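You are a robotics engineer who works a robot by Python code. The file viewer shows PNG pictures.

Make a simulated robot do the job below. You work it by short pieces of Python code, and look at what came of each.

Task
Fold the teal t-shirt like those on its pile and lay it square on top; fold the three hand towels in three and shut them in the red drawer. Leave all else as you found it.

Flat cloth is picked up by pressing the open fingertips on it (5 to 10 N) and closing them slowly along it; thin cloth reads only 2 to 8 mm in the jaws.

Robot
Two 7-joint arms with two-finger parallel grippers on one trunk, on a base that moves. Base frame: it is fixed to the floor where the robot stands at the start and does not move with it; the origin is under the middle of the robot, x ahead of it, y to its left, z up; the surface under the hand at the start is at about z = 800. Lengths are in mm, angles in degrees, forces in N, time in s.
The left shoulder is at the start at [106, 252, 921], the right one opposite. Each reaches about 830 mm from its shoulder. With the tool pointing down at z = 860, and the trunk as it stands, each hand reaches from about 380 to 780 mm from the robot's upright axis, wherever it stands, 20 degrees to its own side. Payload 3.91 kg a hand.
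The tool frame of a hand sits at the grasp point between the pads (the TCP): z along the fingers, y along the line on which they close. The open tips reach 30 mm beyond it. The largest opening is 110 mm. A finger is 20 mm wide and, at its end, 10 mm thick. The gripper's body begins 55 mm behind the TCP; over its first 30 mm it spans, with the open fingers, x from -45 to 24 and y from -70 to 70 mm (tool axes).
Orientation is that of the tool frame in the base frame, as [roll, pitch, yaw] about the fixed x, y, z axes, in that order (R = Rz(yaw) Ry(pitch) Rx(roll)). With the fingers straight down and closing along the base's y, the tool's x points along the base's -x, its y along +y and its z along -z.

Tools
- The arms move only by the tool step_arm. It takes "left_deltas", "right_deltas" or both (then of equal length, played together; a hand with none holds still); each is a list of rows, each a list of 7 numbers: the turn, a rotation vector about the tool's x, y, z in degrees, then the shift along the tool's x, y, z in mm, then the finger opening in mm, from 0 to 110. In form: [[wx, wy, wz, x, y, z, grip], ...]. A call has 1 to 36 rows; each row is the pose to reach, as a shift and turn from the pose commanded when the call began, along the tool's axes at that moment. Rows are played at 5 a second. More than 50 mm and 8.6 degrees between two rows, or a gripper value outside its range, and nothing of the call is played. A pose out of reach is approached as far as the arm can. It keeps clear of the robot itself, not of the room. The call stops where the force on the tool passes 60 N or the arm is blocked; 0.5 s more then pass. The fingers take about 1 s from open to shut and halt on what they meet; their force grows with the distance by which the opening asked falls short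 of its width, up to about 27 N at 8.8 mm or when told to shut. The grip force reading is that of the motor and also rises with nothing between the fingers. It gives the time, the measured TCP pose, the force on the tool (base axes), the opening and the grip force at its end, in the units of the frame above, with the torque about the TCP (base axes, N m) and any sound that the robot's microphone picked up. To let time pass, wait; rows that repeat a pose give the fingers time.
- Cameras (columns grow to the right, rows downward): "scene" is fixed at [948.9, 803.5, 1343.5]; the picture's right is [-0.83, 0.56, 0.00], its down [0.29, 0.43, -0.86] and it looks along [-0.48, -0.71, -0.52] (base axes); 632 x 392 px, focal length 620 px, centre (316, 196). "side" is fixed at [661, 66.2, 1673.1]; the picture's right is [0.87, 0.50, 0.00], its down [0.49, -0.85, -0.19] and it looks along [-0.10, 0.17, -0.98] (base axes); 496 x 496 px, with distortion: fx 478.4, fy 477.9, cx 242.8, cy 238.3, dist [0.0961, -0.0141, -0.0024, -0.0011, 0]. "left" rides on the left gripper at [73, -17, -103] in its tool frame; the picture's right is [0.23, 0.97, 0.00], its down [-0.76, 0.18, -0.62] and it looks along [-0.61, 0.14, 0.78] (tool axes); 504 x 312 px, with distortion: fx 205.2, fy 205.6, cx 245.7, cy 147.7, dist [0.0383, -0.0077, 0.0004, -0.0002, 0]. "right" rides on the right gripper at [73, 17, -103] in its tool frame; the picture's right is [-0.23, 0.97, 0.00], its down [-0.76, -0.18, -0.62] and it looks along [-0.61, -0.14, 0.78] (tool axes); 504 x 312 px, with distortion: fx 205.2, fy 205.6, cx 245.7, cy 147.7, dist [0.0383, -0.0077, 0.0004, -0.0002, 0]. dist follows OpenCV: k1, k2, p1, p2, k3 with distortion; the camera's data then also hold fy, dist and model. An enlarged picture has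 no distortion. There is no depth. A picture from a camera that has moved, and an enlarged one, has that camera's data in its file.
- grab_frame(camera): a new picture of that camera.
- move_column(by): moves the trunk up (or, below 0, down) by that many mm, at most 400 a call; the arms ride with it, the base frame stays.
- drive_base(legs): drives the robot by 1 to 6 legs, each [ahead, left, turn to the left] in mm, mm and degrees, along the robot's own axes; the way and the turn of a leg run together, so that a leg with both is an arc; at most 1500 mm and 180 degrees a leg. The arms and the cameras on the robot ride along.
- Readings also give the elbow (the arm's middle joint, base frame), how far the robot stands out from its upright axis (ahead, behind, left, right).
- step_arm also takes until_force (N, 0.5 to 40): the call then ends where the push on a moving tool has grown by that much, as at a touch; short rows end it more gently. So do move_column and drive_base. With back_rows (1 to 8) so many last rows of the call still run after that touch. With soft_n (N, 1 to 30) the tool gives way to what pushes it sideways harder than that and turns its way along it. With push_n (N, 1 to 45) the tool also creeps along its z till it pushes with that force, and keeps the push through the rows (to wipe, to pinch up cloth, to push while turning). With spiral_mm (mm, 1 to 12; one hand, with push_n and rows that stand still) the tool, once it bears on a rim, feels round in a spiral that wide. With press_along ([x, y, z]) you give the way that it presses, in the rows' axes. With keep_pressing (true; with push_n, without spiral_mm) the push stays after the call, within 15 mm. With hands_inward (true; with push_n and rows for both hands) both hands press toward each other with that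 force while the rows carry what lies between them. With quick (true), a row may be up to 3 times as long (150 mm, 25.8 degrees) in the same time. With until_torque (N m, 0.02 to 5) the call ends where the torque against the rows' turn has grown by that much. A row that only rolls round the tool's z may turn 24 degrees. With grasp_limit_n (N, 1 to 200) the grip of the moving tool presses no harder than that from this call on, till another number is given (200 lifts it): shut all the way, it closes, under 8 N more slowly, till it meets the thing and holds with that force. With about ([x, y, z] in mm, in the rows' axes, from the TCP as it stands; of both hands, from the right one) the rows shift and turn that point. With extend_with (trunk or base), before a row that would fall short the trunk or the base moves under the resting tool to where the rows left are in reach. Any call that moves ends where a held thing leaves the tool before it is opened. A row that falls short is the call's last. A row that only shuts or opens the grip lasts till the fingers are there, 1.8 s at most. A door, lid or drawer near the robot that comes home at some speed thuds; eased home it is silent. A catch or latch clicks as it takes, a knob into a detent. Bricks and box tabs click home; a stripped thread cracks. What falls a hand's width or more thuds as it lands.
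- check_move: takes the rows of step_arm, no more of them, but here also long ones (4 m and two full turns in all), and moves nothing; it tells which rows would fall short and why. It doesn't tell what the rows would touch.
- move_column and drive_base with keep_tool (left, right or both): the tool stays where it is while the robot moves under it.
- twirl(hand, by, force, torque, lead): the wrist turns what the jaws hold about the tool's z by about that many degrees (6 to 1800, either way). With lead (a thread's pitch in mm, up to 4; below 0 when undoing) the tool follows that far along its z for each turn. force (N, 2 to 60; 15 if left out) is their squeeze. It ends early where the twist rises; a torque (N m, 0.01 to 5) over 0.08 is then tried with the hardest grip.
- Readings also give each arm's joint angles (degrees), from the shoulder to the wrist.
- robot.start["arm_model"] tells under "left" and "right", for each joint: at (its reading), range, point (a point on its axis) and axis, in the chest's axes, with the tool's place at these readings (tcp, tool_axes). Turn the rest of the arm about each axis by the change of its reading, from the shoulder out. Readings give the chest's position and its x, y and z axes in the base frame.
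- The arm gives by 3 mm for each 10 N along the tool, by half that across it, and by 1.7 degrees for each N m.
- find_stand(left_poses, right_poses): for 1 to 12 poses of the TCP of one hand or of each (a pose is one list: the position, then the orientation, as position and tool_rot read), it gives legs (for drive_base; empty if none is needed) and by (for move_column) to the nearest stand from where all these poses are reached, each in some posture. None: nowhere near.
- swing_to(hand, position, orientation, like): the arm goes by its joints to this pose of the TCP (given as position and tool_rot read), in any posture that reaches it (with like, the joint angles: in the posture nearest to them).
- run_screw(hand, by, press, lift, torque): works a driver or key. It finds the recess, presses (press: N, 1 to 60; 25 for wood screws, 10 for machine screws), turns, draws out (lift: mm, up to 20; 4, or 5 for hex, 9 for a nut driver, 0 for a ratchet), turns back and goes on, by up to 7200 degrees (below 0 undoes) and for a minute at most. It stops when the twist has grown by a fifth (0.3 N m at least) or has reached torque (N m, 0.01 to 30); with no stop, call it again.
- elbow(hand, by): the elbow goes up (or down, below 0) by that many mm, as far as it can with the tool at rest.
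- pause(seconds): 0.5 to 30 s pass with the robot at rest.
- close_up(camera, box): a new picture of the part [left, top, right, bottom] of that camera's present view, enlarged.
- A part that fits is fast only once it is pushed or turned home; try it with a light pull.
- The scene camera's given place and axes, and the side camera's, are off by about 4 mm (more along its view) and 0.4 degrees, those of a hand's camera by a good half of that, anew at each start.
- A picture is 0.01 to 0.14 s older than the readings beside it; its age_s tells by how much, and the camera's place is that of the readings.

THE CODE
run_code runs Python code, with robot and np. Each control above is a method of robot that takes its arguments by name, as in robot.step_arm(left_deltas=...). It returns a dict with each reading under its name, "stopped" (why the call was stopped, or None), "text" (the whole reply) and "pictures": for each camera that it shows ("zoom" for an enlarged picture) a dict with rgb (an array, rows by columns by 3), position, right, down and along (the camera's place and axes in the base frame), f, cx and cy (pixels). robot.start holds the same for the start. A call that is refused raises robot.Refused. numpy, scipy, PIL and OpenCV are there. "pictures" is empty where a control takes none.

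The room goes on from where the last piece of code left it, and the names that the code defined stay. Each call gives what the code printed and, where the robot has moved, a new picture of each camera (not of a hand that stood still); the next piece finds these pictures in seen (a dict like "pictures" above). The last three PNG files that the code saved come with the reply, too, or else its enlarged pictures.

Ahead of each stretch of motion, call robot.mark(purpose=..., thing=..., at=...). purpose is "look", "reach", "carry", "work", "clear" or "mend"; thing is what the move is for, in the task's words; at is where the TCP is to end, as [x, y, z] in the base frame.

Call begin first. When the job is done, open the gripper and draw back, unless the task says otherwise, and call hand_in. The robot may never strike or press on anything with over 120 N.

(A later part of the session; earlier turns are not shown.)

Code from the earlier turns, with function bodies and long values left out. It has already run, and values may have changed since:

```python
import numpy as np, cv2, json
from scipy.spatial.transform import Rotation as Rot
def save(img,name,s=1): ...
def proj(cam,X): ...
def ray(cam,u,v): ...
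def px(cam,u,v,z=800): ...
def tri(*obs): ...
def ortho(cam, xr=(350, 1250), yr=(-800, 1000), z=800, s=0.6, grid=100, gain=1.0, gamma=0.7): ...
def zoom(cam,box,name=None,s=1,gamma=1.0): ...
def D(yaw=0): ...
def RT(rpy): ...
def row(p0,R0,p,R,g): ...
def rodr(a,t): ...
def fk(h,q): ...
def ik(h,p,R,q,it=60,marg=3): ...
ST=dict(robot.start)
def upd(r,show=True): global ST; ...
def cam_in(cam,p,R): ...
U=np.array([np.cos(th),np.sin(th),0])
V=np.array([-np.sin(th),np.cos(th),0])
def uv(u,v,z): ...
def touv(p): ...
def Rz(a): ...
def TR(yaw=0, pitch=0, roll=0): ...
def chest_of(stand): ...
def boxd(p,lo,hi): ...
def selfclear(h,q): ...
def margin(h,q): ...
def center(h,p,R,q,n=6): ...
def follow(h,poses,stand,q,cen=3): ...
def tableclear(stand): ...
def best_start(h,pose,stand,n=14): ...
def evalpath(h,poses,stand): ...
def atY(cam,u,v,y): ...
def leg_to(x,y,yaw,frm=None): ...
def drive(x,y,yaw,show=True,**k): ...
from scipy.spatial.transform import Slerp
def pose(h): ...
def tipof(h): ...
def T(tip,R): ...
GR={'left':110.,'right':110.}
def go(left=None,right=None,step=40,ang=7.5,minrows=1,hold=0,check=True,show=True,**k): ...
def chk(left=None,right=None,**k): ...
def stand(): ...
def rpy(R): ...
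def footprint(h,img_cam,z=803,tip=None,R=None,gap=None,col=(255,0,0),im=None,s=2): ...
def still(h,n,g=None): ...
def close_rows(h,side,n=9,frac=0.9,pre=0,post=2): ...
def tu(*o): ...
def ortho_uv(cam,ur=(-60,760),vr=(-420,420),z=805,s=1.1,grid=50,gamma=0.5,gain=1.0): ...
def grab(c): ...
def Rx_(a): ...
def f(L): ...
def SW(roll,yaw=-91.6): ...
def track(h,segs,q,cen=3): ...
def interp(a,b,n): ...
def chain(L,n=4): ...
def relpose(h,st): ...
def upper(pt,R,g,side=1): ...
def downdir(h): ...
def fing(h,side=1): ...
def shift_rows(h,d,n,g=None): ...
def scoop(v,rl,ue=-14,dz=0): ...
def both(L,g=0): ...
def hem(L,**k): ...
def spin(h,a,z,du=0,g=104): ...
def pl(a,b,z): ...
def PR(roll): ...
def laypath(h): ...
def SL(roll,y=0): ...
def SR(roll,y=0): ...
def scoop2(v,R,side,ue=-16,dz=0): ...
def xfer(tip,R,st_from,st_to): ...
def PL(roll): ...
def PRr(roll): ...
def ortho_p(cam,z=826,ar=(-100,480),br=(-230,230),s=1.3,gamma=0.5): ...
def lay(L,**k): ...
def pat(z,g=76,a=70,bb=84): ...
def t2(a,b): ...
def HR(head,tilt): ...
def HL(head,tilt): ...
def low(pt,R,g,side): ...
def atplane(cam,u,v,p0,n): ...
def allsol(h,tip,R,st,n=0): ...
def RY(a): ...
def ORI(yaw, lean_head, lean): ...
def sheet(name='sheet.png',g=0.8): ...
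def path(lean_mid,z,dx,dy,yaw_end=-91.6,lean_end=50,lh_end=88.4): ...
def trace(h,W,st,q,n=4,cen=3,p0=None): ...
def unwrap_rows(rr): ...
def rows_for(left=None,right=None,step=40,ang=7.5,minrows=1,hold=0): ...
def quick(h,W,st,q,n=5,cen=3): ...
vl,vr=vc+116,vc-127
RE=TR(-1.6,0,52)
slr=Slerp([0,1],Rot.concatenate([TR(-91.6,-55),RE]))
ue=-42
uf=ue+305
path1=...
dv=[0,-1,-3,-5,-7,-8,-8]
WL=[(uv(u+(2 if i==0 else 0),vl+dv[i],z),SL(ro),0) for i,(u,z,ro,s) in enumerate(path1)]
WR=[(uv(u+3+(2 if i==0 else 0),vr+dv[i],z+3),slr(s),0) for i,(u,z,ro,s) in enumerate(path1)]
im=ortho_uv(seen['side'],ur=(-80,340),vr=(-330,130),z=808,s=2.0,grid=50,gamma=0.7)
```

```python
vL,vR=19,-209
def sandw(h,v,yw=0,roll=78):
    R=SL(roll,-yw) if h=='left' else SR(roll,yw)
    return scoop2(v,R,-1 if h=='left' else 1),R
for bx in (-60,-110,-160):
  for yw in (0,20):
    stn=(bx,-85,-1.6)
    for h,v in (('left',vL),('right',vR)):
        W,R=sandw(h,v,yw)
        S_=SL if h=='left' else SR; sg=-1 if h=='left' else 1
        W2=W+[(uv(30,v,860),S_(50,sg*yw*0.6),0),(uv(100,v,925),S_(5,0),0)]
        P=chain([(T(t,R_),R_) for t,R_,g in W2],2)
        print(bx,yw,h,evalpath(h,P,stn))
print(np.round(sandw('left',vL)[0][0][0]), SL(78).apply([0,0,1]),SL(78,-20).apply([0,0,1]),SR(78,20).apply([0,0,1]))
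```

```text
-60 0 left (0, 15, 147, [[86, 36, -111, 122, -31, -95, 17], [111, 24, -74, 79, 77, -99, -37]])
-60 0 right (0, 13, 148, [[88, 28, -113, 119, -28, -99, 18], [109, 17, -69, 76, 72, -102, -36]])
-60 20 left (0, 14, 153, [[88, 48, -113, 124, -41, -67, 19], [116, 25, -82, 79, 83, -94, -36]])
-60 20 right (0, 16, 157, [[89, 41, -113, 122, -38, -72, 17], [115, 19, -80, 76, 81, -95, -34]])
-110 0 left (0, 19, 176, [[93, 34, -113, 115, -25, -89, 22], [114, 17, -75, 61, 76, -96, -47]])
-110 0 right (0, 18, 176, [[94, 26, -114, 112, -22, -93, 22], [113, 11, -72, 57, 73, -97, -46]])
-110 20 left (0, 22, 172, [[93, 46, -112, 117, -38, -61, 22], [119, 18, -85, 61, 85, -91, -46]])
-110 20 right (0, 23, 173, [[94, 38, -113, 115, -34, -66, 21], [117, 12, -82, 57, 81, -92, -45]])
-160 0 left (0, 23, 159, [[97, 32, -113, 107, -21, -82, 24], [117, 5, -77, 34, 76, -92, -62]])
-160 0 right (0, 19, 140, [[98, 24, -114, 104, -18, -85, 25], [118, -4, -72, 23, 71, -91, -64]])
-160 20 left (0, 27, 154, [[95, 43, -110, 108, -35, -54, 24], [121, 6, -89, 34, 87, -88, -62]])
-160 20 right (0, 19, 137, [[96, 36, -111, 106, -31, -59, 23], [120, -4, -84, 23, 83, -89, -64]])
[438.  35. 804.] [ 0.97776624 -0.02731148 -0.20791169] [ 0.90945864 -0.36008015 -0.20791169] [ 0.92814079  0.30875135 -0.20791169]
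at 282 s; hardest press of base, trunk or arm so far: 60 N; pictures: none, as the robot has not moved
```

```python
def fold2path(h,v,yw,roll0=78):
    W,R=sandw(h,v,yw,roll0)
    S_=SL if h=='left' else SR; sg=-1 if h=='left' else 1
    return W+[(uv(-45,v,850),S_(55,sg*yw*0.6),0),(uv(-60,v,915),S_(20,0),0),(uv(0,v,900),S_(-10,0),0),(uv(80,v,835),S_(-45,0),0)]
for bx in (0,30,60,105):
  for yw in (0,25):
    stn=(bx,-85,-1.6)
    for h,v in (('left',vL),('right',vR)):
        P=chain([(T(t,R_),R_) for t,R_,g in fold2path(h,v,yw)],2)
        print(bx,yw,h,evalpath(h,P,stn))
```

```text
0 0 left (34, 3, 73, [[65, 39, -96, 129, -46, -93, 4], [44, 27, -60, 141, -24, -100, -32]])
0 0 right (13, 3, 59, [[59, 32, -91, 126, -48, -93, -2], [43, 20, -62, 141, -28, -103, -36]])
0 25 left (11, 3, 96, [[81, 53, -112, 131, -50, -65, 16], [68, 54, -91, 141, -28, -69, -5]])
0 25 right (35, 3, 83, [[82, 46, -113, 130, -46, -70, 13], [78, 37, -91, 141, -6, -93, -9]])
30 0 left (10, 3, 50, [[54, 39, -91, 131, -53, -92, -2], [35, 34, -68, 141, -44, -88, -23]])
30 0 right (30, 3, 40, [[49, 32, -85, 128, -55, -90, -7], [35, 17, -63, 141, -37, -101, -40]])
30 25 left (29, 3, 82, [[77, 54, -112, 134, -53, -68, 13], [60, 53, -89, 141, -36, -69, -6]])
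30 25 right (19, 3, 73, [[77, 47, -112, 133, -50, -73, 10], [64, 46, -93, 141, -33, -77, -9]])
60 0 left (22, 3, 24, [[44, 39, -86, 134, -60, -90, -5], [26, 31, -66, 141, -53, -84, -26]])
60 0 right (45, 3, 16, [[41, 32, -83, 131, -61, -89, -10], [30, 15, -67, 141, -46, -101, -40]])
60 25 left (44, 3, 63, [[72, 55, -112, 137, -57, -70, 11], [51, 53, -88, 141, -44, -69, -7]])
60 25 right (34, 3, 54, [[73, 47, -113, 136, -54, -75, 8], [58, 45, -94, 141, -41, -79, -9]])
105 0 left (33, 3, -18, [[33, 39, -84, 136, -69, -88, -8], [14, 30, -67, 141, -66, -80, -25]])
105 0 right (16, 3, -22, [[32, 32, -83, 133, -70, -88, -12], [16, 24, -69, 141, -65, -83, -30]])
105 25 left (59, 3, 24, [[63, 55, -112, 140, -65, -73, 8], [38, 51, -87, 141, -57, -70, -7]])
105 25 right (49, 3, 17, [[64, 48, -113, 139, -61, -78, 4], [47, 43, -96, 141, -54, -80, -10]])
at 282 s; hardest press of base, trunk or arm so far: 60 N; pictures: none, as the robot has not moved
```

```python
def lowside(R): return 1 if R.apply([0,1,0])[2]<0 else -1
def release(h,tip,R,out,g=24,d=34,up=45,g2=60):
    s=lowside(R); f=np.array(tip)+s*R.apply([0,1.5,0])       # lower finger's inner tip edge stays
    t1=upper(f,R,g,s); out=np.array(out,float)
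    return [(np.array(tip),R,0),(t1,R,g),(t1+out*d+[0,0,2],R,g),(t1+out*(d+10)+[0,0,up],R,g2)]
U3=np.r_[U[:2],0];V3=np.r_[V[:2],0]
tl=tipof('left')-11*U3;tr_=tipof('right')-9*U3
robot.mark(purpose='work',thing='white hand towel (first fold)',at=[float(x) for x in T(tl,SL(52))])
go(left=[(tl,SL(52),0)],right=[(tr_,RE,0)],minrows=2,show=False)
A=release('left',tl,SL(52),-U3);B=release('right',tr_,RE,-V3,d=26)
robot.mark(purpose='clear',thing='white hand towel',at=[float(x) for x in T(A[-1][0],A[-1][1])])
go(left=A[1:2],right=B[1:2],minrows=3,show=False)
r=go(left=A[2:],right=B[2:],step=16)
zc=zoom('scene',[100,100,350,255],'zc.png',1.5,0.7)
```

```text
CHECK: left hand would fall short: row 3, 4, 5 (row 3: joint 4 at its end (1 is at the shoulder); short by 4.0 mm and 0.0 degrees; the last pose is in reach with the trunk moved by 50.0 mm; with extend_with the robot looks for a place from which the rows are in reach)
Traceback (most recent call last):
  File "code118", line 13, in <module>
    r=go(left=A[2:],right=B[2:],step=16)
  File "code17", line 40, in go
    print('CHECK:',c); raise RuntimeError('short')
                       ^^^^^^^^^^^^^^^^^^^^^^^^^^^
RuntimeError: short
at 285 s; hardest press of base, trunk or arm so far: 60 N; pictures: scene, right, left, side
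```

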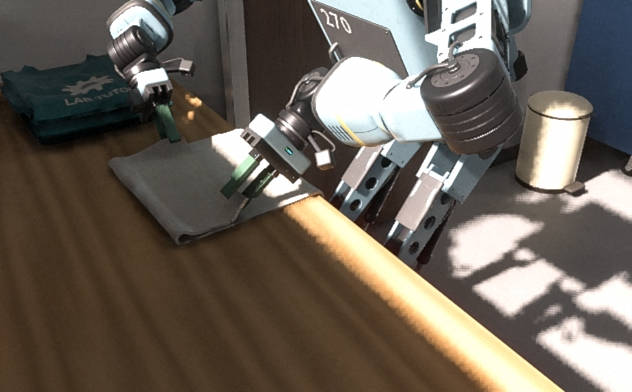

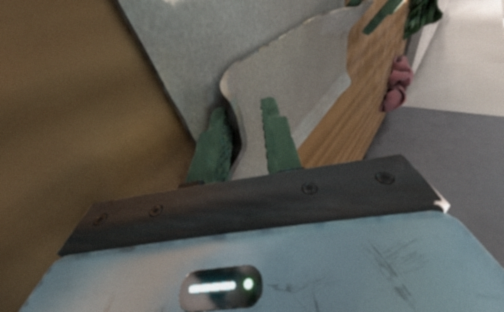

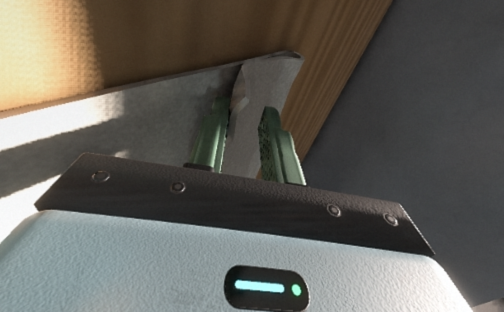

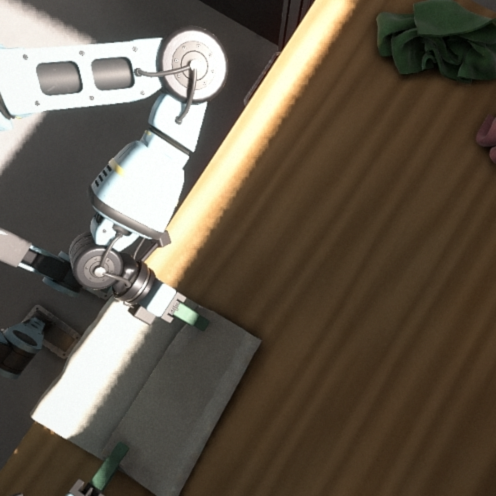

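```python
tl=tipof('left')
r=go(left=[(tl-8*U3+[0,0,1],SL(52),24),(tl-12*U3+[0,0,4],SL(51),28)],right=B[2:],step=16,show=False)
robot.mark(purpose='reach',thing='white hand towel (free end)',at=[float(x) for x in T(uv(-60,vL,800),SL(78))])
r=drive(-75,-85,-1.6)
```

```text
t 288.4 stopped: None
  left [376.2, 98.6, 850.3] [128.9, 0.0, 88.8] F [0.5, 0.1, -0.5] gap 26.9 gf 0.0 q [107, 51, -112, 140, 10, -84, 13] elb [228.1, 398.0, 1056.2]
  right [403.8, -198.5, 893.7] [128.0, -0.3, 178.4] F [-0.2, 0.3, -0.2] gap 59.8 gf 0.0 q [96, 50, -79, 108, 110, -47, 42] elb [200.8, -584.2, 1029.0]
  base [-74.4, -86.4, -1.4] chest [-24.9, -90.1, 1123.1] bow 28.8 travel [-378.0, 137.0]
at 288 s; hardest press of base, trunk or arm so far: 60 N; pictures: scene, right, left, side
```

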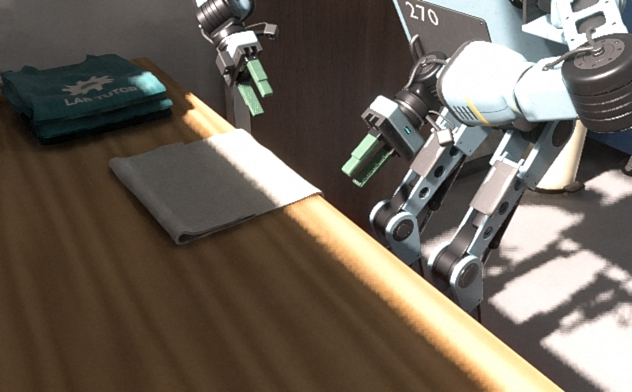

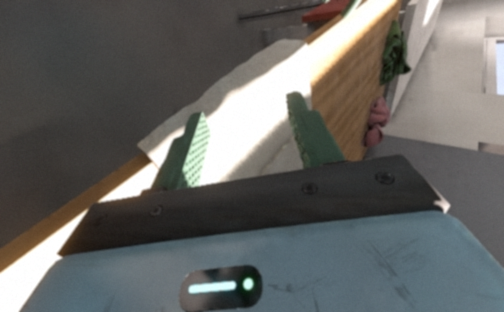

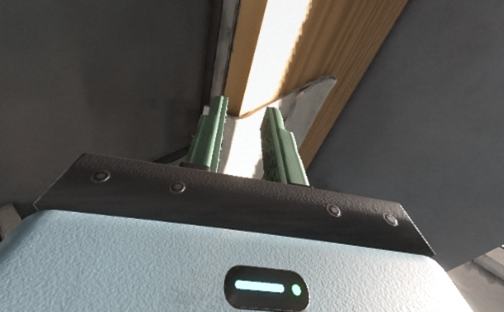

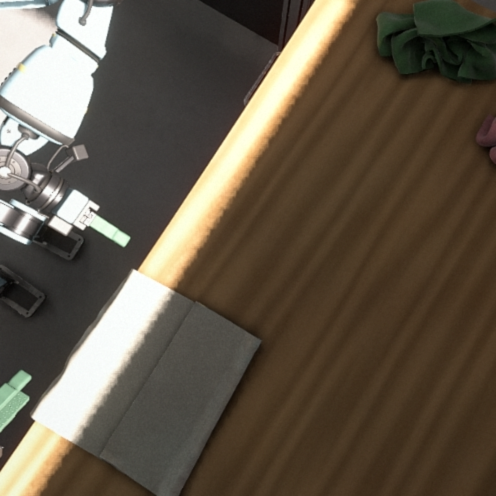

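```python
RL_,RR_=SL(78,-10),SR(78,10)
print(lowside(RL_),lowside(RR_))
WL=[(upper(uv(-48,vL+28,790),SL(66,-5),60,-1),SL(66,-5),60),low(uv(-42,vL+4,750),RL_,90,-1)]
WR=[(uv(-62,vR-2,850),TR(45,0,0)*Rot.identity(),70),low(uv(-42,vR-4,750),RR_,90,1)]
sl=Slerp([0,1],Rot.concatenate([pose('right')[1],RR_]))
WR=[(uv(-52,vR+4,838),sl(0.5),75),low(uv(-42,vR-4,750),RR_,90,1)]
print(sl(0.5).apply([0,0,1]),sl(0.5).apply([0,1,0]),sl(0.5).apply([1,0,0]))
trace('left',WL,stand(),ST['left_joint angles']);trace('right',WR,stand(),ST['right_joint angles'])
chk(left=WL,right=WR)
```

```text
-1 1
[ 0.51954856  0.24734248 -0.81785756] [-0.64670112  0.73941415 -0.18720144] [-0.55843258 -0.62616964 -0.54411822]
   0 [104, 51, -109, 139, 9, -85, 11] clr 127 elb [ 222.  400. 1048.]
   4 [85, 48, -102, 133, -19, -83, 7] clr 140 elb [203. 386. 977.]
   8 [69, 46, -95, 124, -42, -73, 8] clr 157 elb [166. 376. 923.]
  err 0 marg 5 clear 127
   0 [95, 50, -77, 107, 110, -48, 41] clr 204 elb [ 198. -581. 1026.]
   4 [103, 42, -94, 131, 40, -72, 50] clr 145 elb [ 236. -548. 1045.]
   8 [87, 35, -114, 122, -35, -87, 17] clr 159 elb [ 219. -512.  953.]
  err 0 marg 12 clear 139
21 every row is in reach
at 288 s; hardest press of base, trunk or arm so far: 60 N; pictures: scene, side
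```

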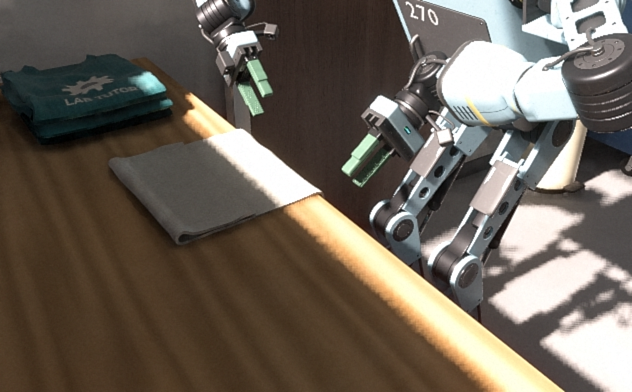

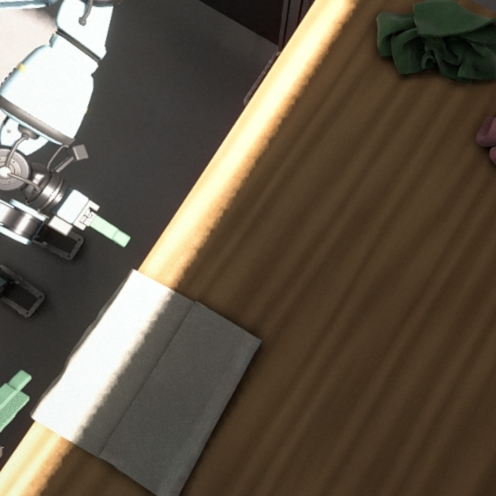

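```python
r=go(left=WL,right=WR,ang=8.2)
zl=zoom('left',[150,40,350,190],'zl.png',1.3,0.8)
zr=zoom('right',[150,40,350,190],'zr.png',1.3,0.8)
```

```text
t 293.1 stopped: None
  left [382.7, 43.5, 800.1] [102.1, 0.1, 78.5] F [0.4, 0.0, -0.5] gap 90.9 gf 0.0 q [93, 40, -122, 125, -36, -86, 23] elb [239.0, 352.2, 982.0]
  right [376.6, -199.3, 800.3] [-101.8, -0.1, -81.7] F [-0.4, 0.1, -0.3] gap 90.9 gf 0.1 q [97, 29, -126, 122, -30, -94, 26] elb [256.9, -490.2, 985.1]
  base [-74.7, -86.3, -1.4] chest [-25.4, -89.6, 1123.1] bow 28.7 travel [-378.0, 137.0]
at 293 s; hardest press of base, trunk or arm so far: 60 N; pictures: scene, right, left, side, zl.png, zr.png
```

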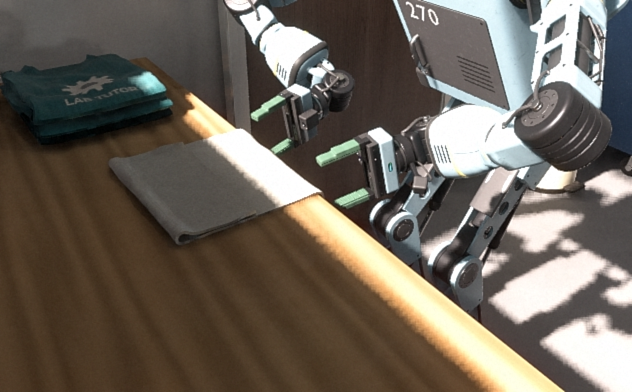

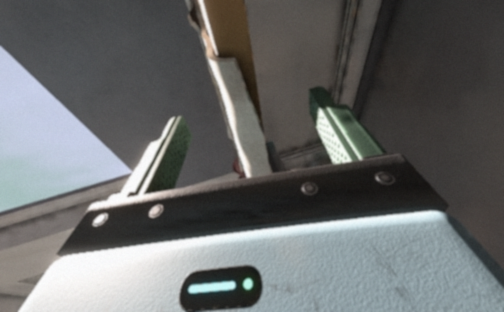

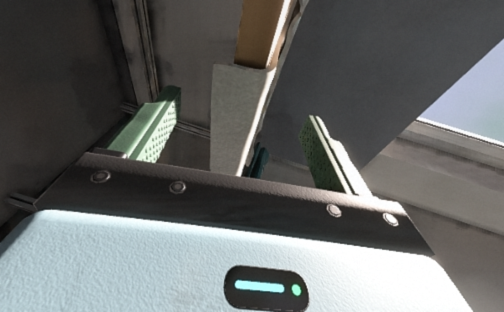

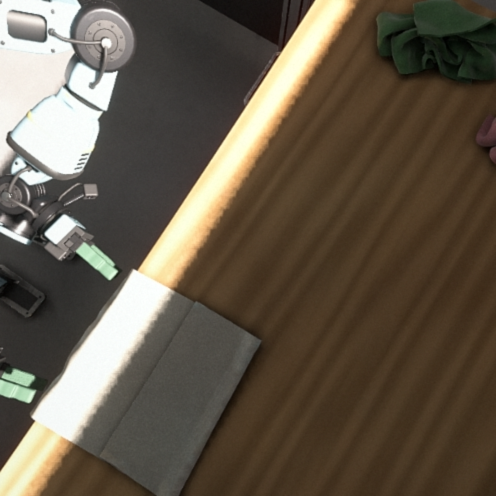

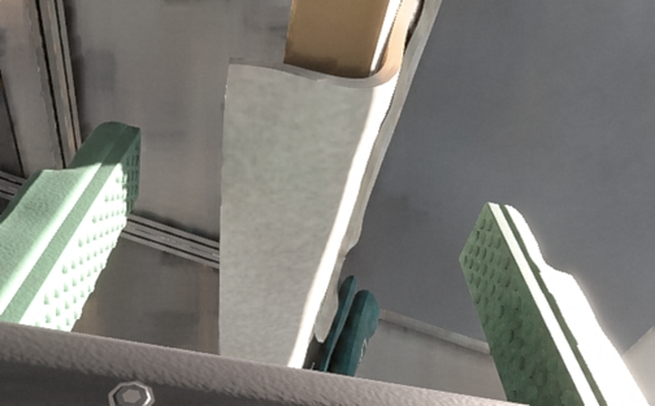

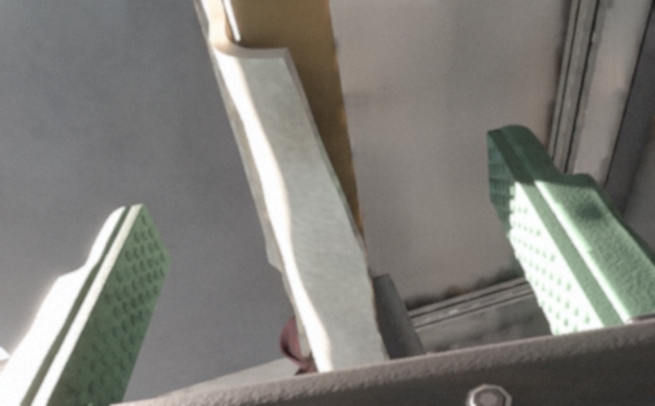

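```python
S=seen['side']
zs=zoom('side',[10,250,190,430],'zs.png',1.5,1.0)
print('L tri bend',tri((zl,385/1.3,72/1.3),(S,135,270)))
for nm,(a,b) in dict(corner=(230,62),mid=(300,73),bend=(355,83),top=(385,72),tabtop=(370,66),tabbot=(285,62)).items():
    X=atplane(zl,a/1.3,b/1.3,uv(0,55,800),V3);print('L',nm,touv(X),round(X[2]))
for nm,(a,b) in dict(corner=(288,49),bend=(240,52),top=(215,42),tabtop=(240,40)).items():
    X=atplane(zr,a/1.3,b/1.3,uv(0,-244,800),V3);print('R',nm,touv(X),round(X[2]))
im=ortho_uv(seen['side'],ur=(-80,340),vr=(-330,130),z=808,s=2.0,grid=50,gamma=0.9);save(im,'o.png')
```

```text
L tri bend (array([435.2,  65.7, 801.4]), [0.8, 0.8])
L corner [-37.6  55.5] 769
L mid [-33.5  54.6] 784
L bend [-29.5  54.7] 796
L top [-20.5  54.9] 802
L tabtop [-19.5  55. ] 798
L tabbot [-30.5  54.7] 779
R corner [ -12.2 -243.9] 790
R bend [  -6.2 -243.8] 802
R top [   4.8 -244.5] 807
R tabtop [   0.8 -243.6] 801
at 293 s; hardest press of base, trunk or arm so far: 60 N; pictures: zs.png, o.png
```

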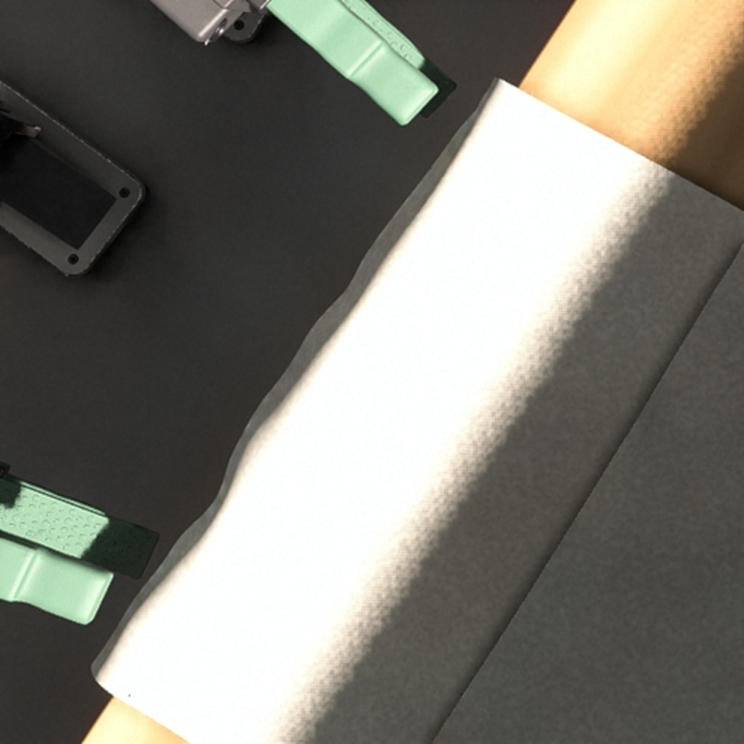

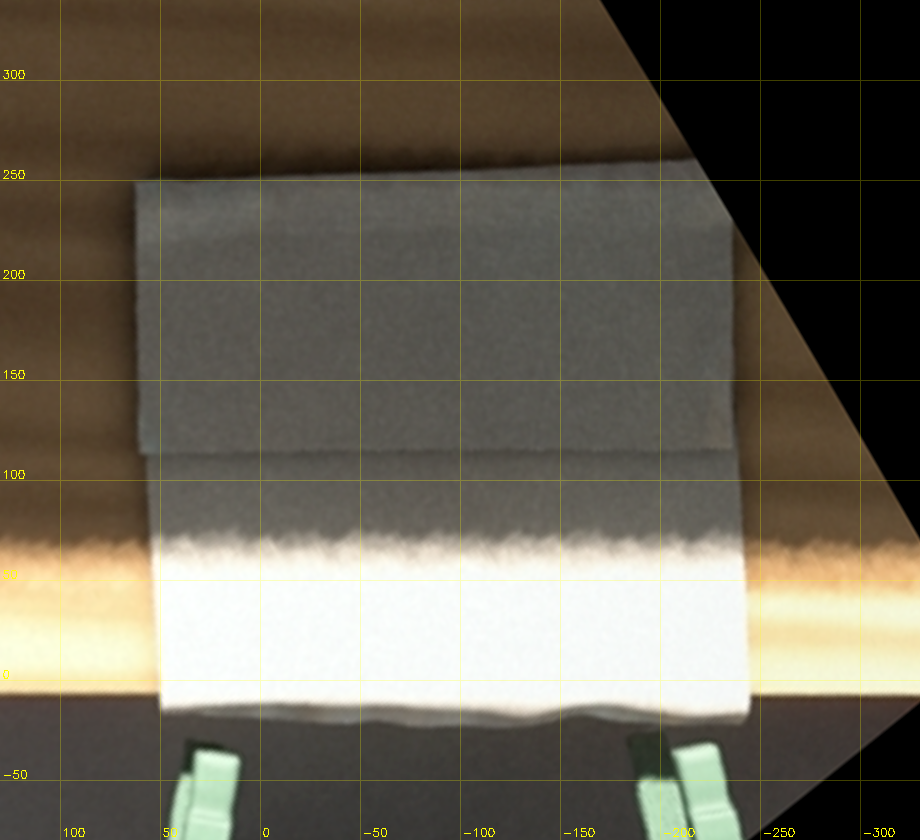

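```python
LP=[(11,750,90),(10,757,84),(-2,761,76),(-13,766,66),(-18,780,46),(-20,795,25),(-20,801,11)]
RP=[(-14,756,90),(-12,764,80),(-12,770,70),(-12,776,60),(-12,786,42),(-12,798,24),(-12,804,11)]
WL=[low(uv(u,vL,z),RL_,g,-1) for u,z,g in LP];WR=[low(uv(u,vR,z),RR_,g,1) for u,z,g in RP]
robot.mark(purpose='reach',thing='white hand towel (free end)',at=[float(x) for x in T(WL[-1][0],RL_)])
r=go(left=WL[:-1],right=WR[:-1],step=9,show=True)
zl=zoom('left',[150,40,350,190],'zl.png',1.3,0.8)
zr=zoom('right',[150,40,350,190],'zr.png',1.3,0.8)
```

```text
t 295.8 stopped: None
  left [400.1, 41.1, 813.6] [102.2, -0.1, 78.5] F [0.6, 0.4, -0.5] gap 25.1 gf 0.1 q [96, 40, -121, 125, -33, -84, 22] elb [245.9, 352.0, 994.1]
  right [401.4, -196.3, 816.0] [-102.2, 0.3, -81.6] F [-0.2, 0.1, -0.5] gap 24.4 gf 0.0 q [97, 32, -120, 122, -28, -89, 22] elb [253.1, -499.9, 989.0]
  base [-74.6, -86.3, -1.4] chest [-25.3, -89.7, 1122.8] bow 28.8 travel [-378.0, 137.0]
at 296 s; hardest press of base, trunk or arm so far: 60 N; pictures: scene, right, left, side, zl.png, zr.png
```

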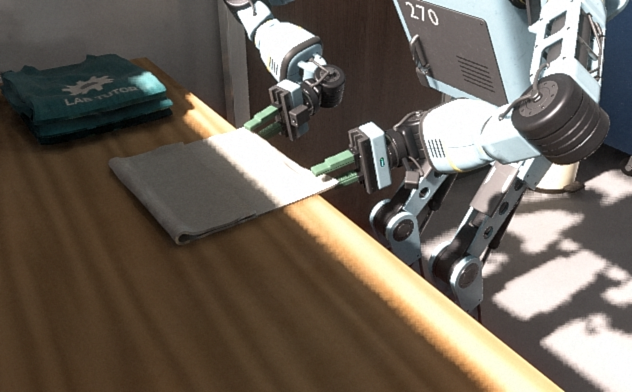

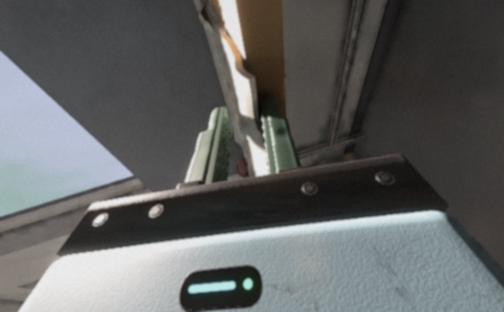

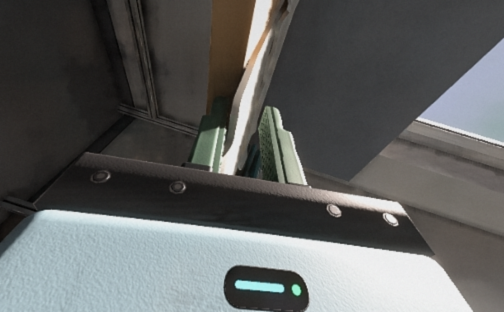

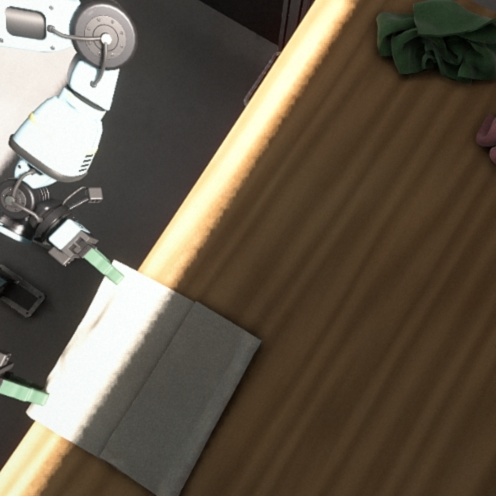

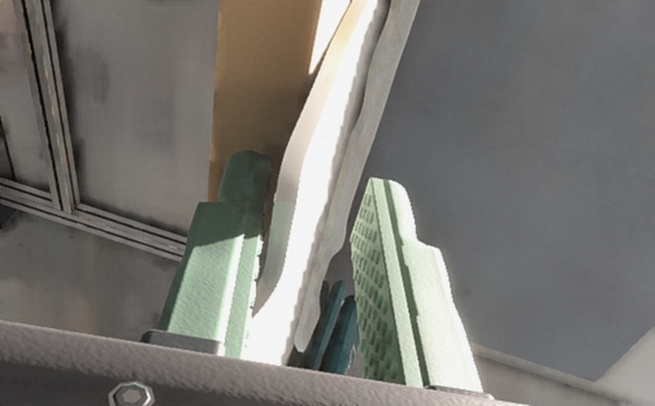

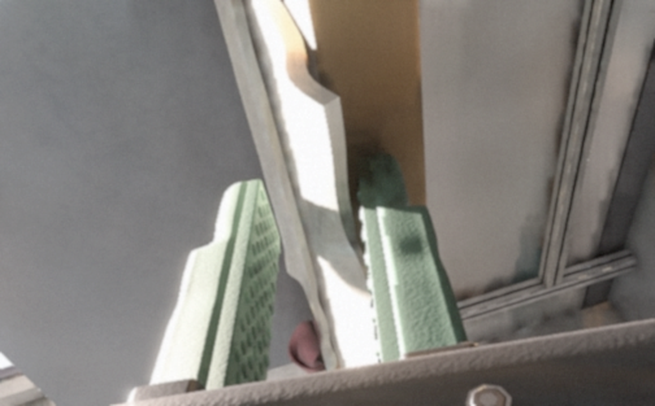

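```python
zs=zoom('side',[0,240,200,440])
im=ortho_uv(zs,ur=(-80,60),vr=(-280,90),z=802,s=2.6,grid=20,gamma=1.2);save(im,'o.png')
print(touv(fing('left',-1)),touv(fing('right',1)),touv(fing('left',1)),touv(fing('right',-1)))
```

```text
[-19.4  19.8] [ -11.4 -208.2] [-14.1  18.9] [  -6.3 -207.4]
at 296 s; hardest press of base, trunk or arm so far: 60 N; pictures: o.png
```

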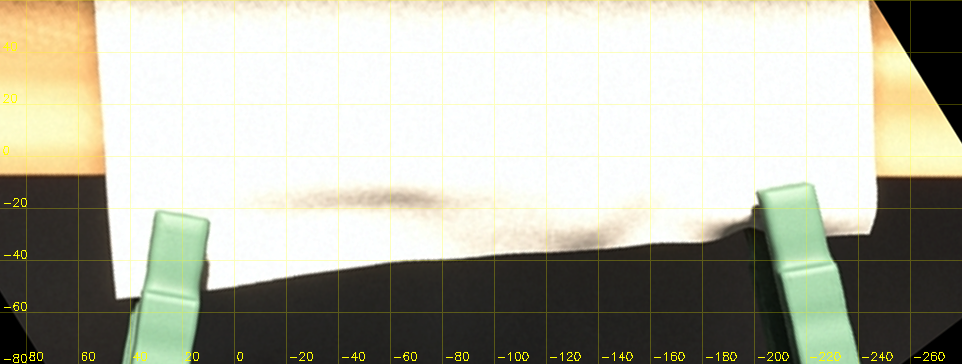

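```python
WL=[(upper(uv(-19,vL,801),RL_,8,-1),RL_,0)];WR=[(upper(uv(-10,vR,804),RR_,8,1),RR_,0)]
r=go(left=WL,right=WR,minrows=3,hold=2,show=False)
print(ST['left_finger_gap'],ST['right_finger_gap'],ST['left_wrist_force'],ST['right_wrist_force'])
assert ST['left_finger_gap']>2 and ST['right_finger_gap']>2
ros=[64,42,20,3];dv=[1,3,5,6]
WL=[(uv(u,vL+dv[i],z),RY(ros[i]-78)*RL_,0) for i,(u,z) in enumerate([(-6,832),(25,868),(60,897),(94,912)])]
WR=[(uv(u,vR+dv[i],z),RY(ros[i]-78)*RR_,0) for i,(u,z) in enumerate([(3,836),(36,874),(73,903),(109,920)])]
robot.mark(purpose='work',thing='white hand towel (second fold)',at=[float(x) for x in T(WL[-1][0],WL[-1][1])])
r=go(left=WL,right=WR,step=20)
E=[(uv(209,vL+13,830),RY(-45-78)*RL_,0)];F=[(uv(232,vR+12,833),RY(-45-78)*RR_,0)]
for bx in (150,175,200):
    stn=(bx,-80,-1.6)
    print(bx,follow('left',chain([pose('left'),(T(E[0][0],E[0][1]),E[0][1])],5),stn,np.array(ST['left_joint angles']))[:3],follow('right',chain([pose('right'),(T(F[0][0],F[0][1]),F[0][1])],5),stn,np.array(ST['right_joint angles']))[:3])
```

```text
3.0 3.0 [0.9, 0.5, -0.7] [-0.3, 0.3, -0.5]
t 300.1 stopped: None
  left [538.6, 41.5, 942.3] [176.5, 9.7, 85.5] F [0.6, 0.5, -0.7] gap 3.0 gf 22.3 q [127, 28, -101, 77, 103, -75, -46] elb [306.0, 286.0, 1154.1]
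  right [547.1, -195.2, 948.8] [-176.9, 9.5, -89.0] F [-0.2, 0.4, -0.4] gap 3.0 gf 17.2 q [122, 19, -93, 68, 98, -81, -44] elb [307.1, -432.0, 1135.9]
  base [-74.7, -86.3, -1.4] chest [-25.8, -89.9, 1125.5] bow 28.6 travel [-378.0, 137.0]
150 (np.float64(0.23979813622703894), np.float64(10.799711469103983), np.float64(112.83269973128009)) (np.float64(0.311678175562697), np.float64(4.703184113815325), np.float64(119.33503430028063))
175 (np.float64(0.2444003063705535), np.float64(8.4987160207981), np.float64(94.84901409215047)) (np.float64(0.26181633317428876), np.float64(10.746863525217819), np.float64(102.94213752539238))
200 (np.float64(0.2668154053150298), np.float64(3.8232843576616915), np.float64(73.05140143672111)) (np.float64(0.17722403908036172), np.float64(8.81496280637981), np.float64(84.30106027796214))
at 300 s; hardest press of base, trunk or arm so far: 60 N; pictures: scene, right, left, side
```

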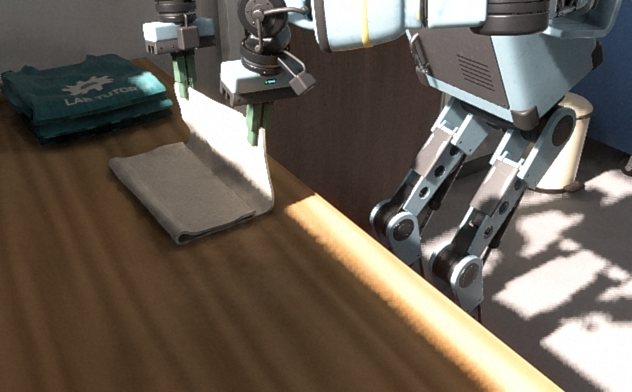

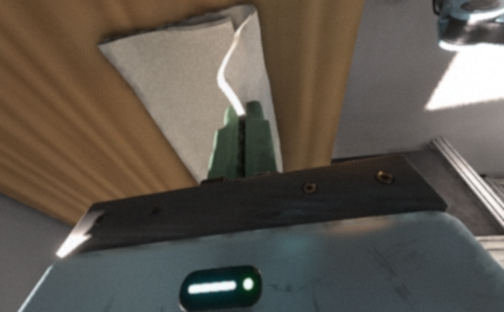

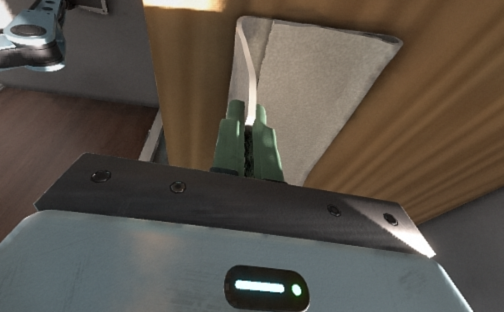

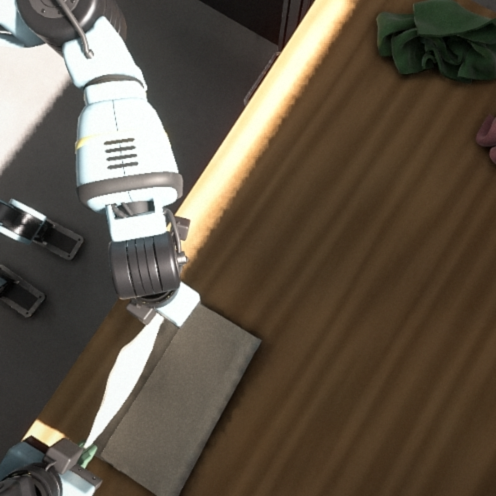

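```python
r=drive(178,-80,-1.6,keep_tool='both')
ros=[-12,-28,-40,-45];dv=[8,10,12,13]
WL=[(uv(u,vL+dv[i],z),RY(ros[i]-78)*RL_,0) for i,(u,z) in enumerate([(130,898),(164,868),(194,843),(209,829)])]
WR=[(uv(u,vR+dv[i]-1,z),RY(ros[i]-78)*RR_,0) for i,(u,z) in enumerate([(148,904),(184,873),(216,846),(232,832)])]
A=release('left',WL[-1][0],WL[-1][1],U3,d=38,up=35,g2=40);B=release('right',WR[-1][0],WR[-1][1],U3,d=26,up=35,g2=40)
chk(left=WL+A[1:],right=WR+B[1:],step=20)
```

```text
t 306.5 stopped: None
  left [539.1, 45.4, 941.9] [176.8, 9.8, 85.8] F [0.4, 0.2, -0.9] gap 3.0 gf 21.9 q [136, 46, -104, 136, 94, -70, -3] elb [501.0, 382.0, 1177.9]
  right [548.7, -191.8, 948.8] [-177.0, 9.6, -88.8] F [-0.1, 0.2, -0.3] gap 3.0 gf 16.5 q [129, 40, -96, 131, 93, -76, -1] elb [508.9, -530.2, 1155.9]
  base [176.3, -79.5, -1.1] chest [228.8, -82.2, 1122.5] bow 28.8 travel [-377.0, 137.0]
13 every row is in reach
at 307 s; hardest press of base, trunk or arm so far: 60 N; pictures: scene, right, left, side
```

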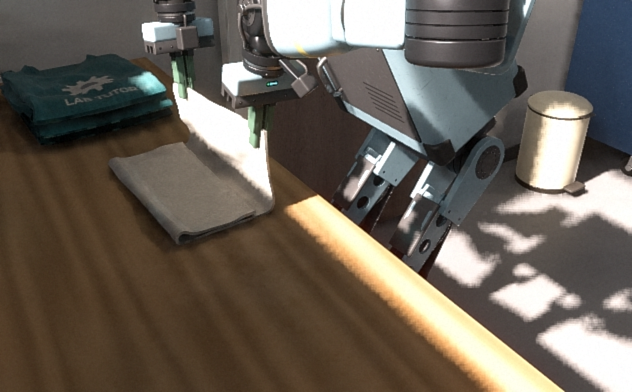

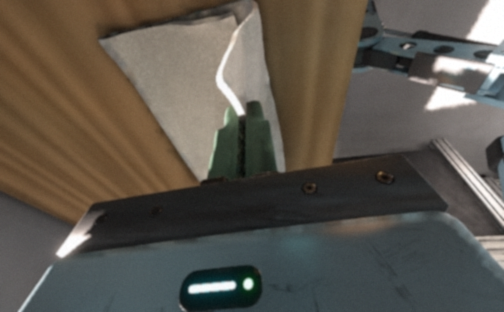

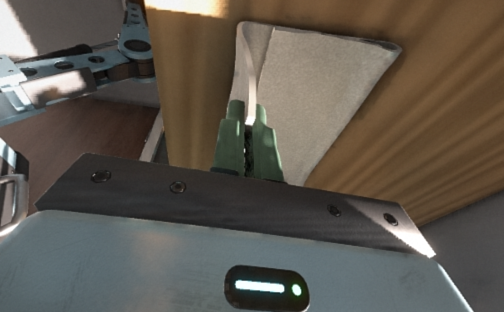

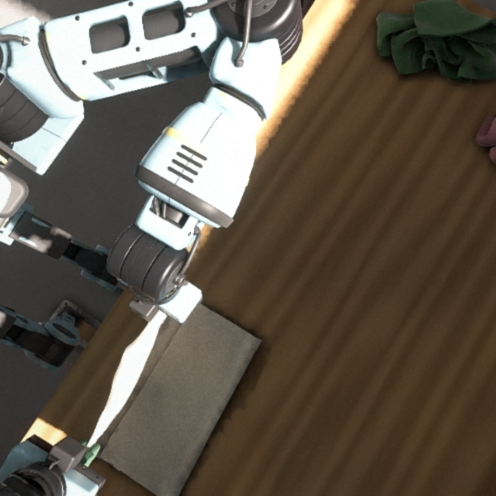

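```python
robot.mark(purpose='work',thing='white hand towel (second fold)',at=[float(x) for x in T(WL[-1][0],WL[-1][1])])
r=go(left=WL,right=WR,step=18)
zc=zoom('scene',[80,110,300,255],'zc.png',1.5,0.7)
```

```text
t 309.7 stopped: None
  left [675.2, 46.1, 849.6] [-134.5, 8.4, 93.9] F [0.3, 0.0, -0.6] gap 3.0 gf 22.0 q [112, 20, -104, 61, 129, -101, -49] elb [573.2, 250.9, 1071.0]
  right [693.5, -193.4, 852.5] [134.5, 8.4, -97.2] F [0.0, 0.7, -0.4] gap 3.0 gf 16.9 q [108, 12, -95, 49, 123, -107, -49] elb [566.0, -382.0, 1052.0]
  base [176.4, -79.5, -1.1] chest [228.8, -82.1, 1123.6] bow 28.7 travel [-377.0, 137.0]
at 310 s; hardest press of base, trunk or arm so far: 60 N; pictures: scene, right, left, side, zc.png
```

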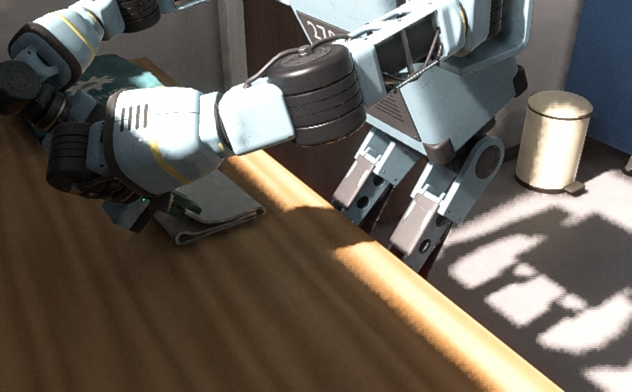

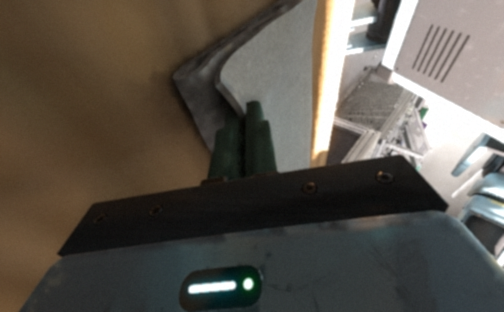

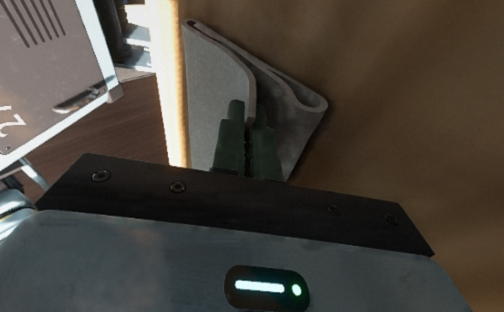

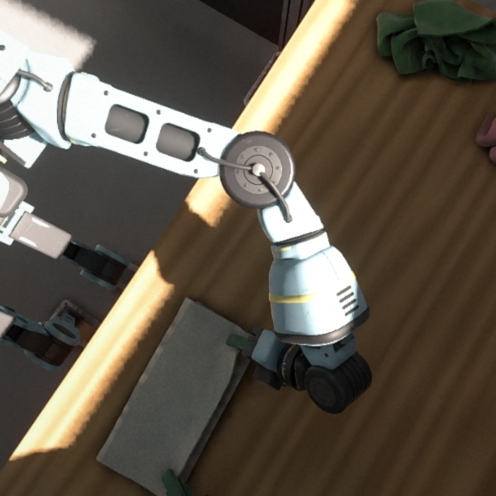

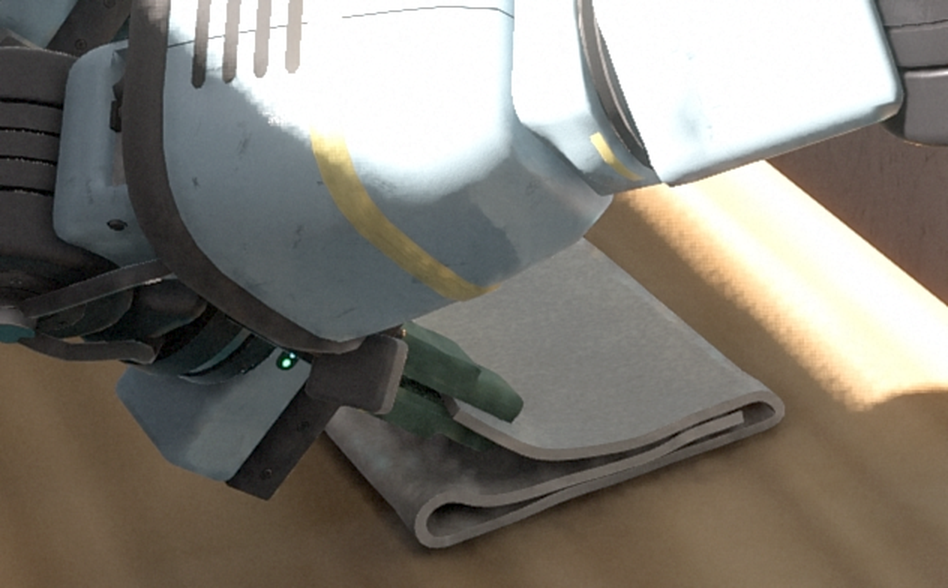

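```python
zs=zoom('side',[70,280,286,496])
im=ortho_uv(zs,ur=(40,320),vr=(-280,100),z=815,s=2.4,grid=20,gamma=0.6);save(im,'o.png')
```

```text
at 310 s; hardest press of base, trunk or arm so far: 60 N; pictures: o.png
```

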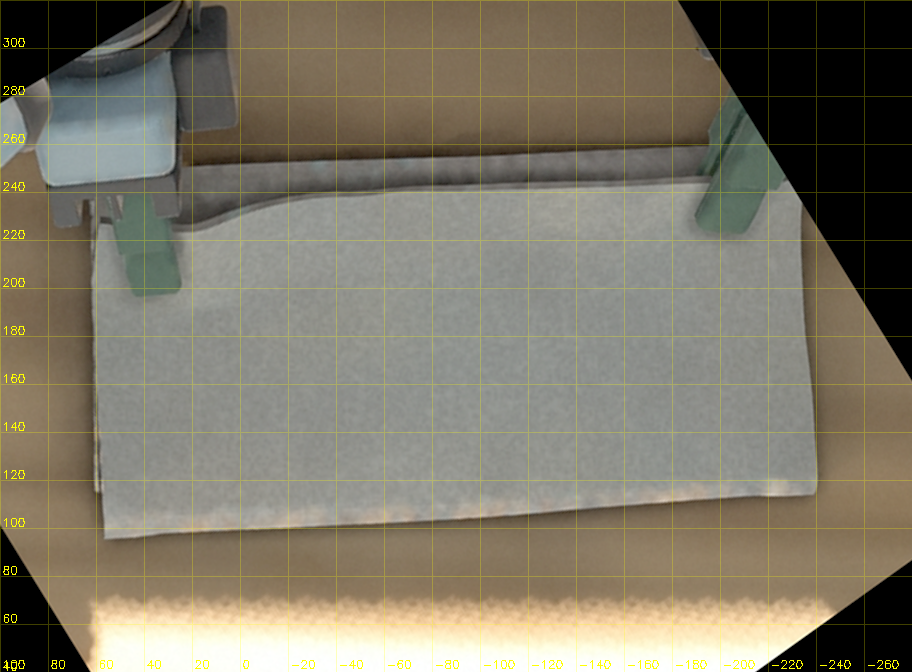

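```python
tl=tipof('left')+7*U3-1*V3;tr_=tipof('right')-1*V3
R1,R2=WL[-1][1],WR[-1][1]
A=release('left',tl,R1,U3,d=36,up=35,g2=50);B=release('right',tr_,R2,U3,d=26,up=35,g2=50)
go(left=A[:1],right=B[:1],minrows=2,show=False)
robot.mark(purpose='clear',thing='white hand towel',at=[float(x) for x in T(A[-1][0],A[-1][1])])
go(left=A[1:2],right=B[1:2],minrows=3,show=False)
vcW=-87
PL=(uv(196,vcW+85,848),SL(0),56);PR=(uv(205,vcW-85,851),SR(0),56)
r=go(left=A[2:]+[(uv(225,vcW+100,872),SL(-18),56),PL],right=B[2:]+[(uv(235,vcW-100,874),SR(-18),56),PR],step=22)
chk(left=[(uv(196,vcW+85,812),SL(0),56),(uv(56,vcW+85,812),SL(0),56)],right=[(uv(205,vcW-85,815),SR(0),56),(uv(56,vcW-85,815),SR(0),56)])
zc=zoom('scene',[80,110,300,255],'zc.png',1.5,0.7)
```

```text
t 314.6 stopped: None
  left [640.2, 7.6, 877.7] [179.9, 0.1, 88.3] F [0.3, 0.3, -0.6] gap 54.3 gf 0.1 q [131, 27, -113, 109, 96, -70, -12] elb [559.0, 287.8, 1169.0]
  right [645.1, -162.3, 881.5] [-179.7, 0.0, -91.9] F [0.1, 0.4, -0.2] gap 54.5 gf 0.0 q [126, 24, -105, 104, 93, -76, -10] elb [553.8, -448.9, 1142.9]
  base [176.4, -79.5, -1.1] chest [229.1, -82.0, 1122.2] bow 28.8 travel [-377.0, 137.0]
6 every row is in reach
at 315 s; hardest press of base, trunk or arm so far: 60 N; pictures: scene, right, left, side, zc.png
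```

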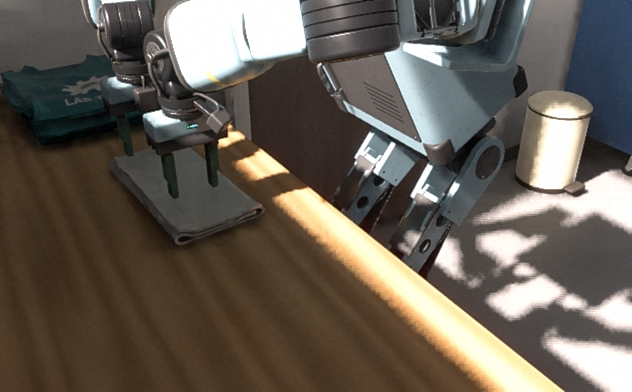

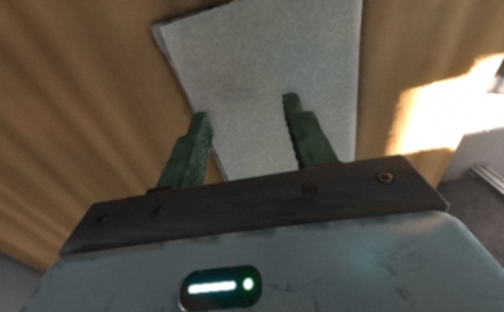

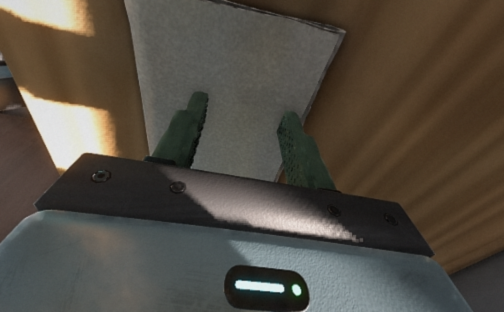

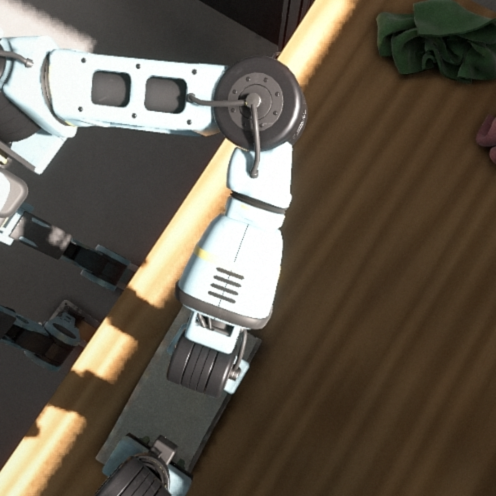

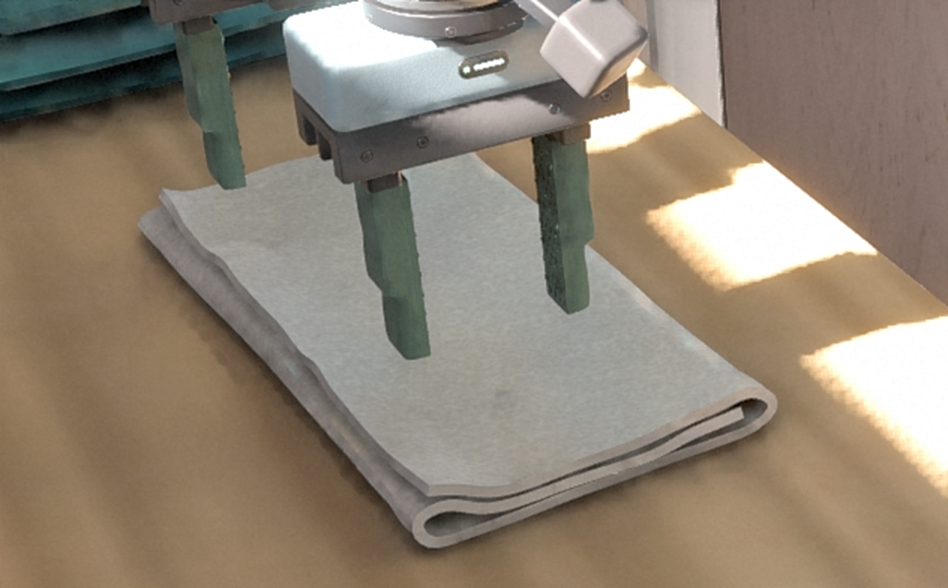

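```python
robot.mark(purpose='work',thing='white hand towel (press flat, slide to the edge)',at=[float(x) for x in T(uv(53,vcW+85,812),SL(0))])
go(left=[(uv(196,vcW+85,818),SL(0),56)],right=[(uv(205,vcW-85,821),SR(0),56)],minrows=3,show=False)
def slide(dl,dr,n=12,pre=4,force=4.5):
    out={}
    for h,d in (('left',dl),('right',dr)):
        if d is None: continue
        dd=pose(h)[1].inv().apply(d); s=np.linspace(0,1,n+1)[1:]; s=0.5*s+0.5*(1-np.cos(np.pi*s))/2
        out[h+'_deltas']=still(h,pre)+[[0,0,0]+[float(x) for x in dd*k]+[GR[h]] for k in s]
    return upd(robot.step_arm(**out,push_n=force))
r=slide(-143*U3,-151*U3)
print(tipof('left'),tipof('right'))
```

```text
t 319.3 stopped: None
  left [499.3, 11.2, 838.9] [179.9, 0.0, 88.3] F [2.2, 0.9, 4.9] gap 54.1 gf 0.0 q [126, 27, -115, 134, 79, -70, 17] elb [561.0, 291.9, 1140.1]
  right [495.0, -157.9, 842.4] [179.9, 0.3, -91.5] F [2.0, 0.0, 4.0] gap 54.3 gf 0.0 q [120, 24, -108, 131, 79, -76, 18] elb [554.1, -452.1, 1109.8]
  base [176.4, -79.5, -1.1] chest [229.1, -81.9, 1122.3] bow 28.8 travel [-377.0, 137.0]
[499.4  11.2 808.9] [ 495.  -157.7  812.4]
at 319 s; hardest press of base, trunk or arm so far: 60 N; pictures: scene, right, left, side
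```

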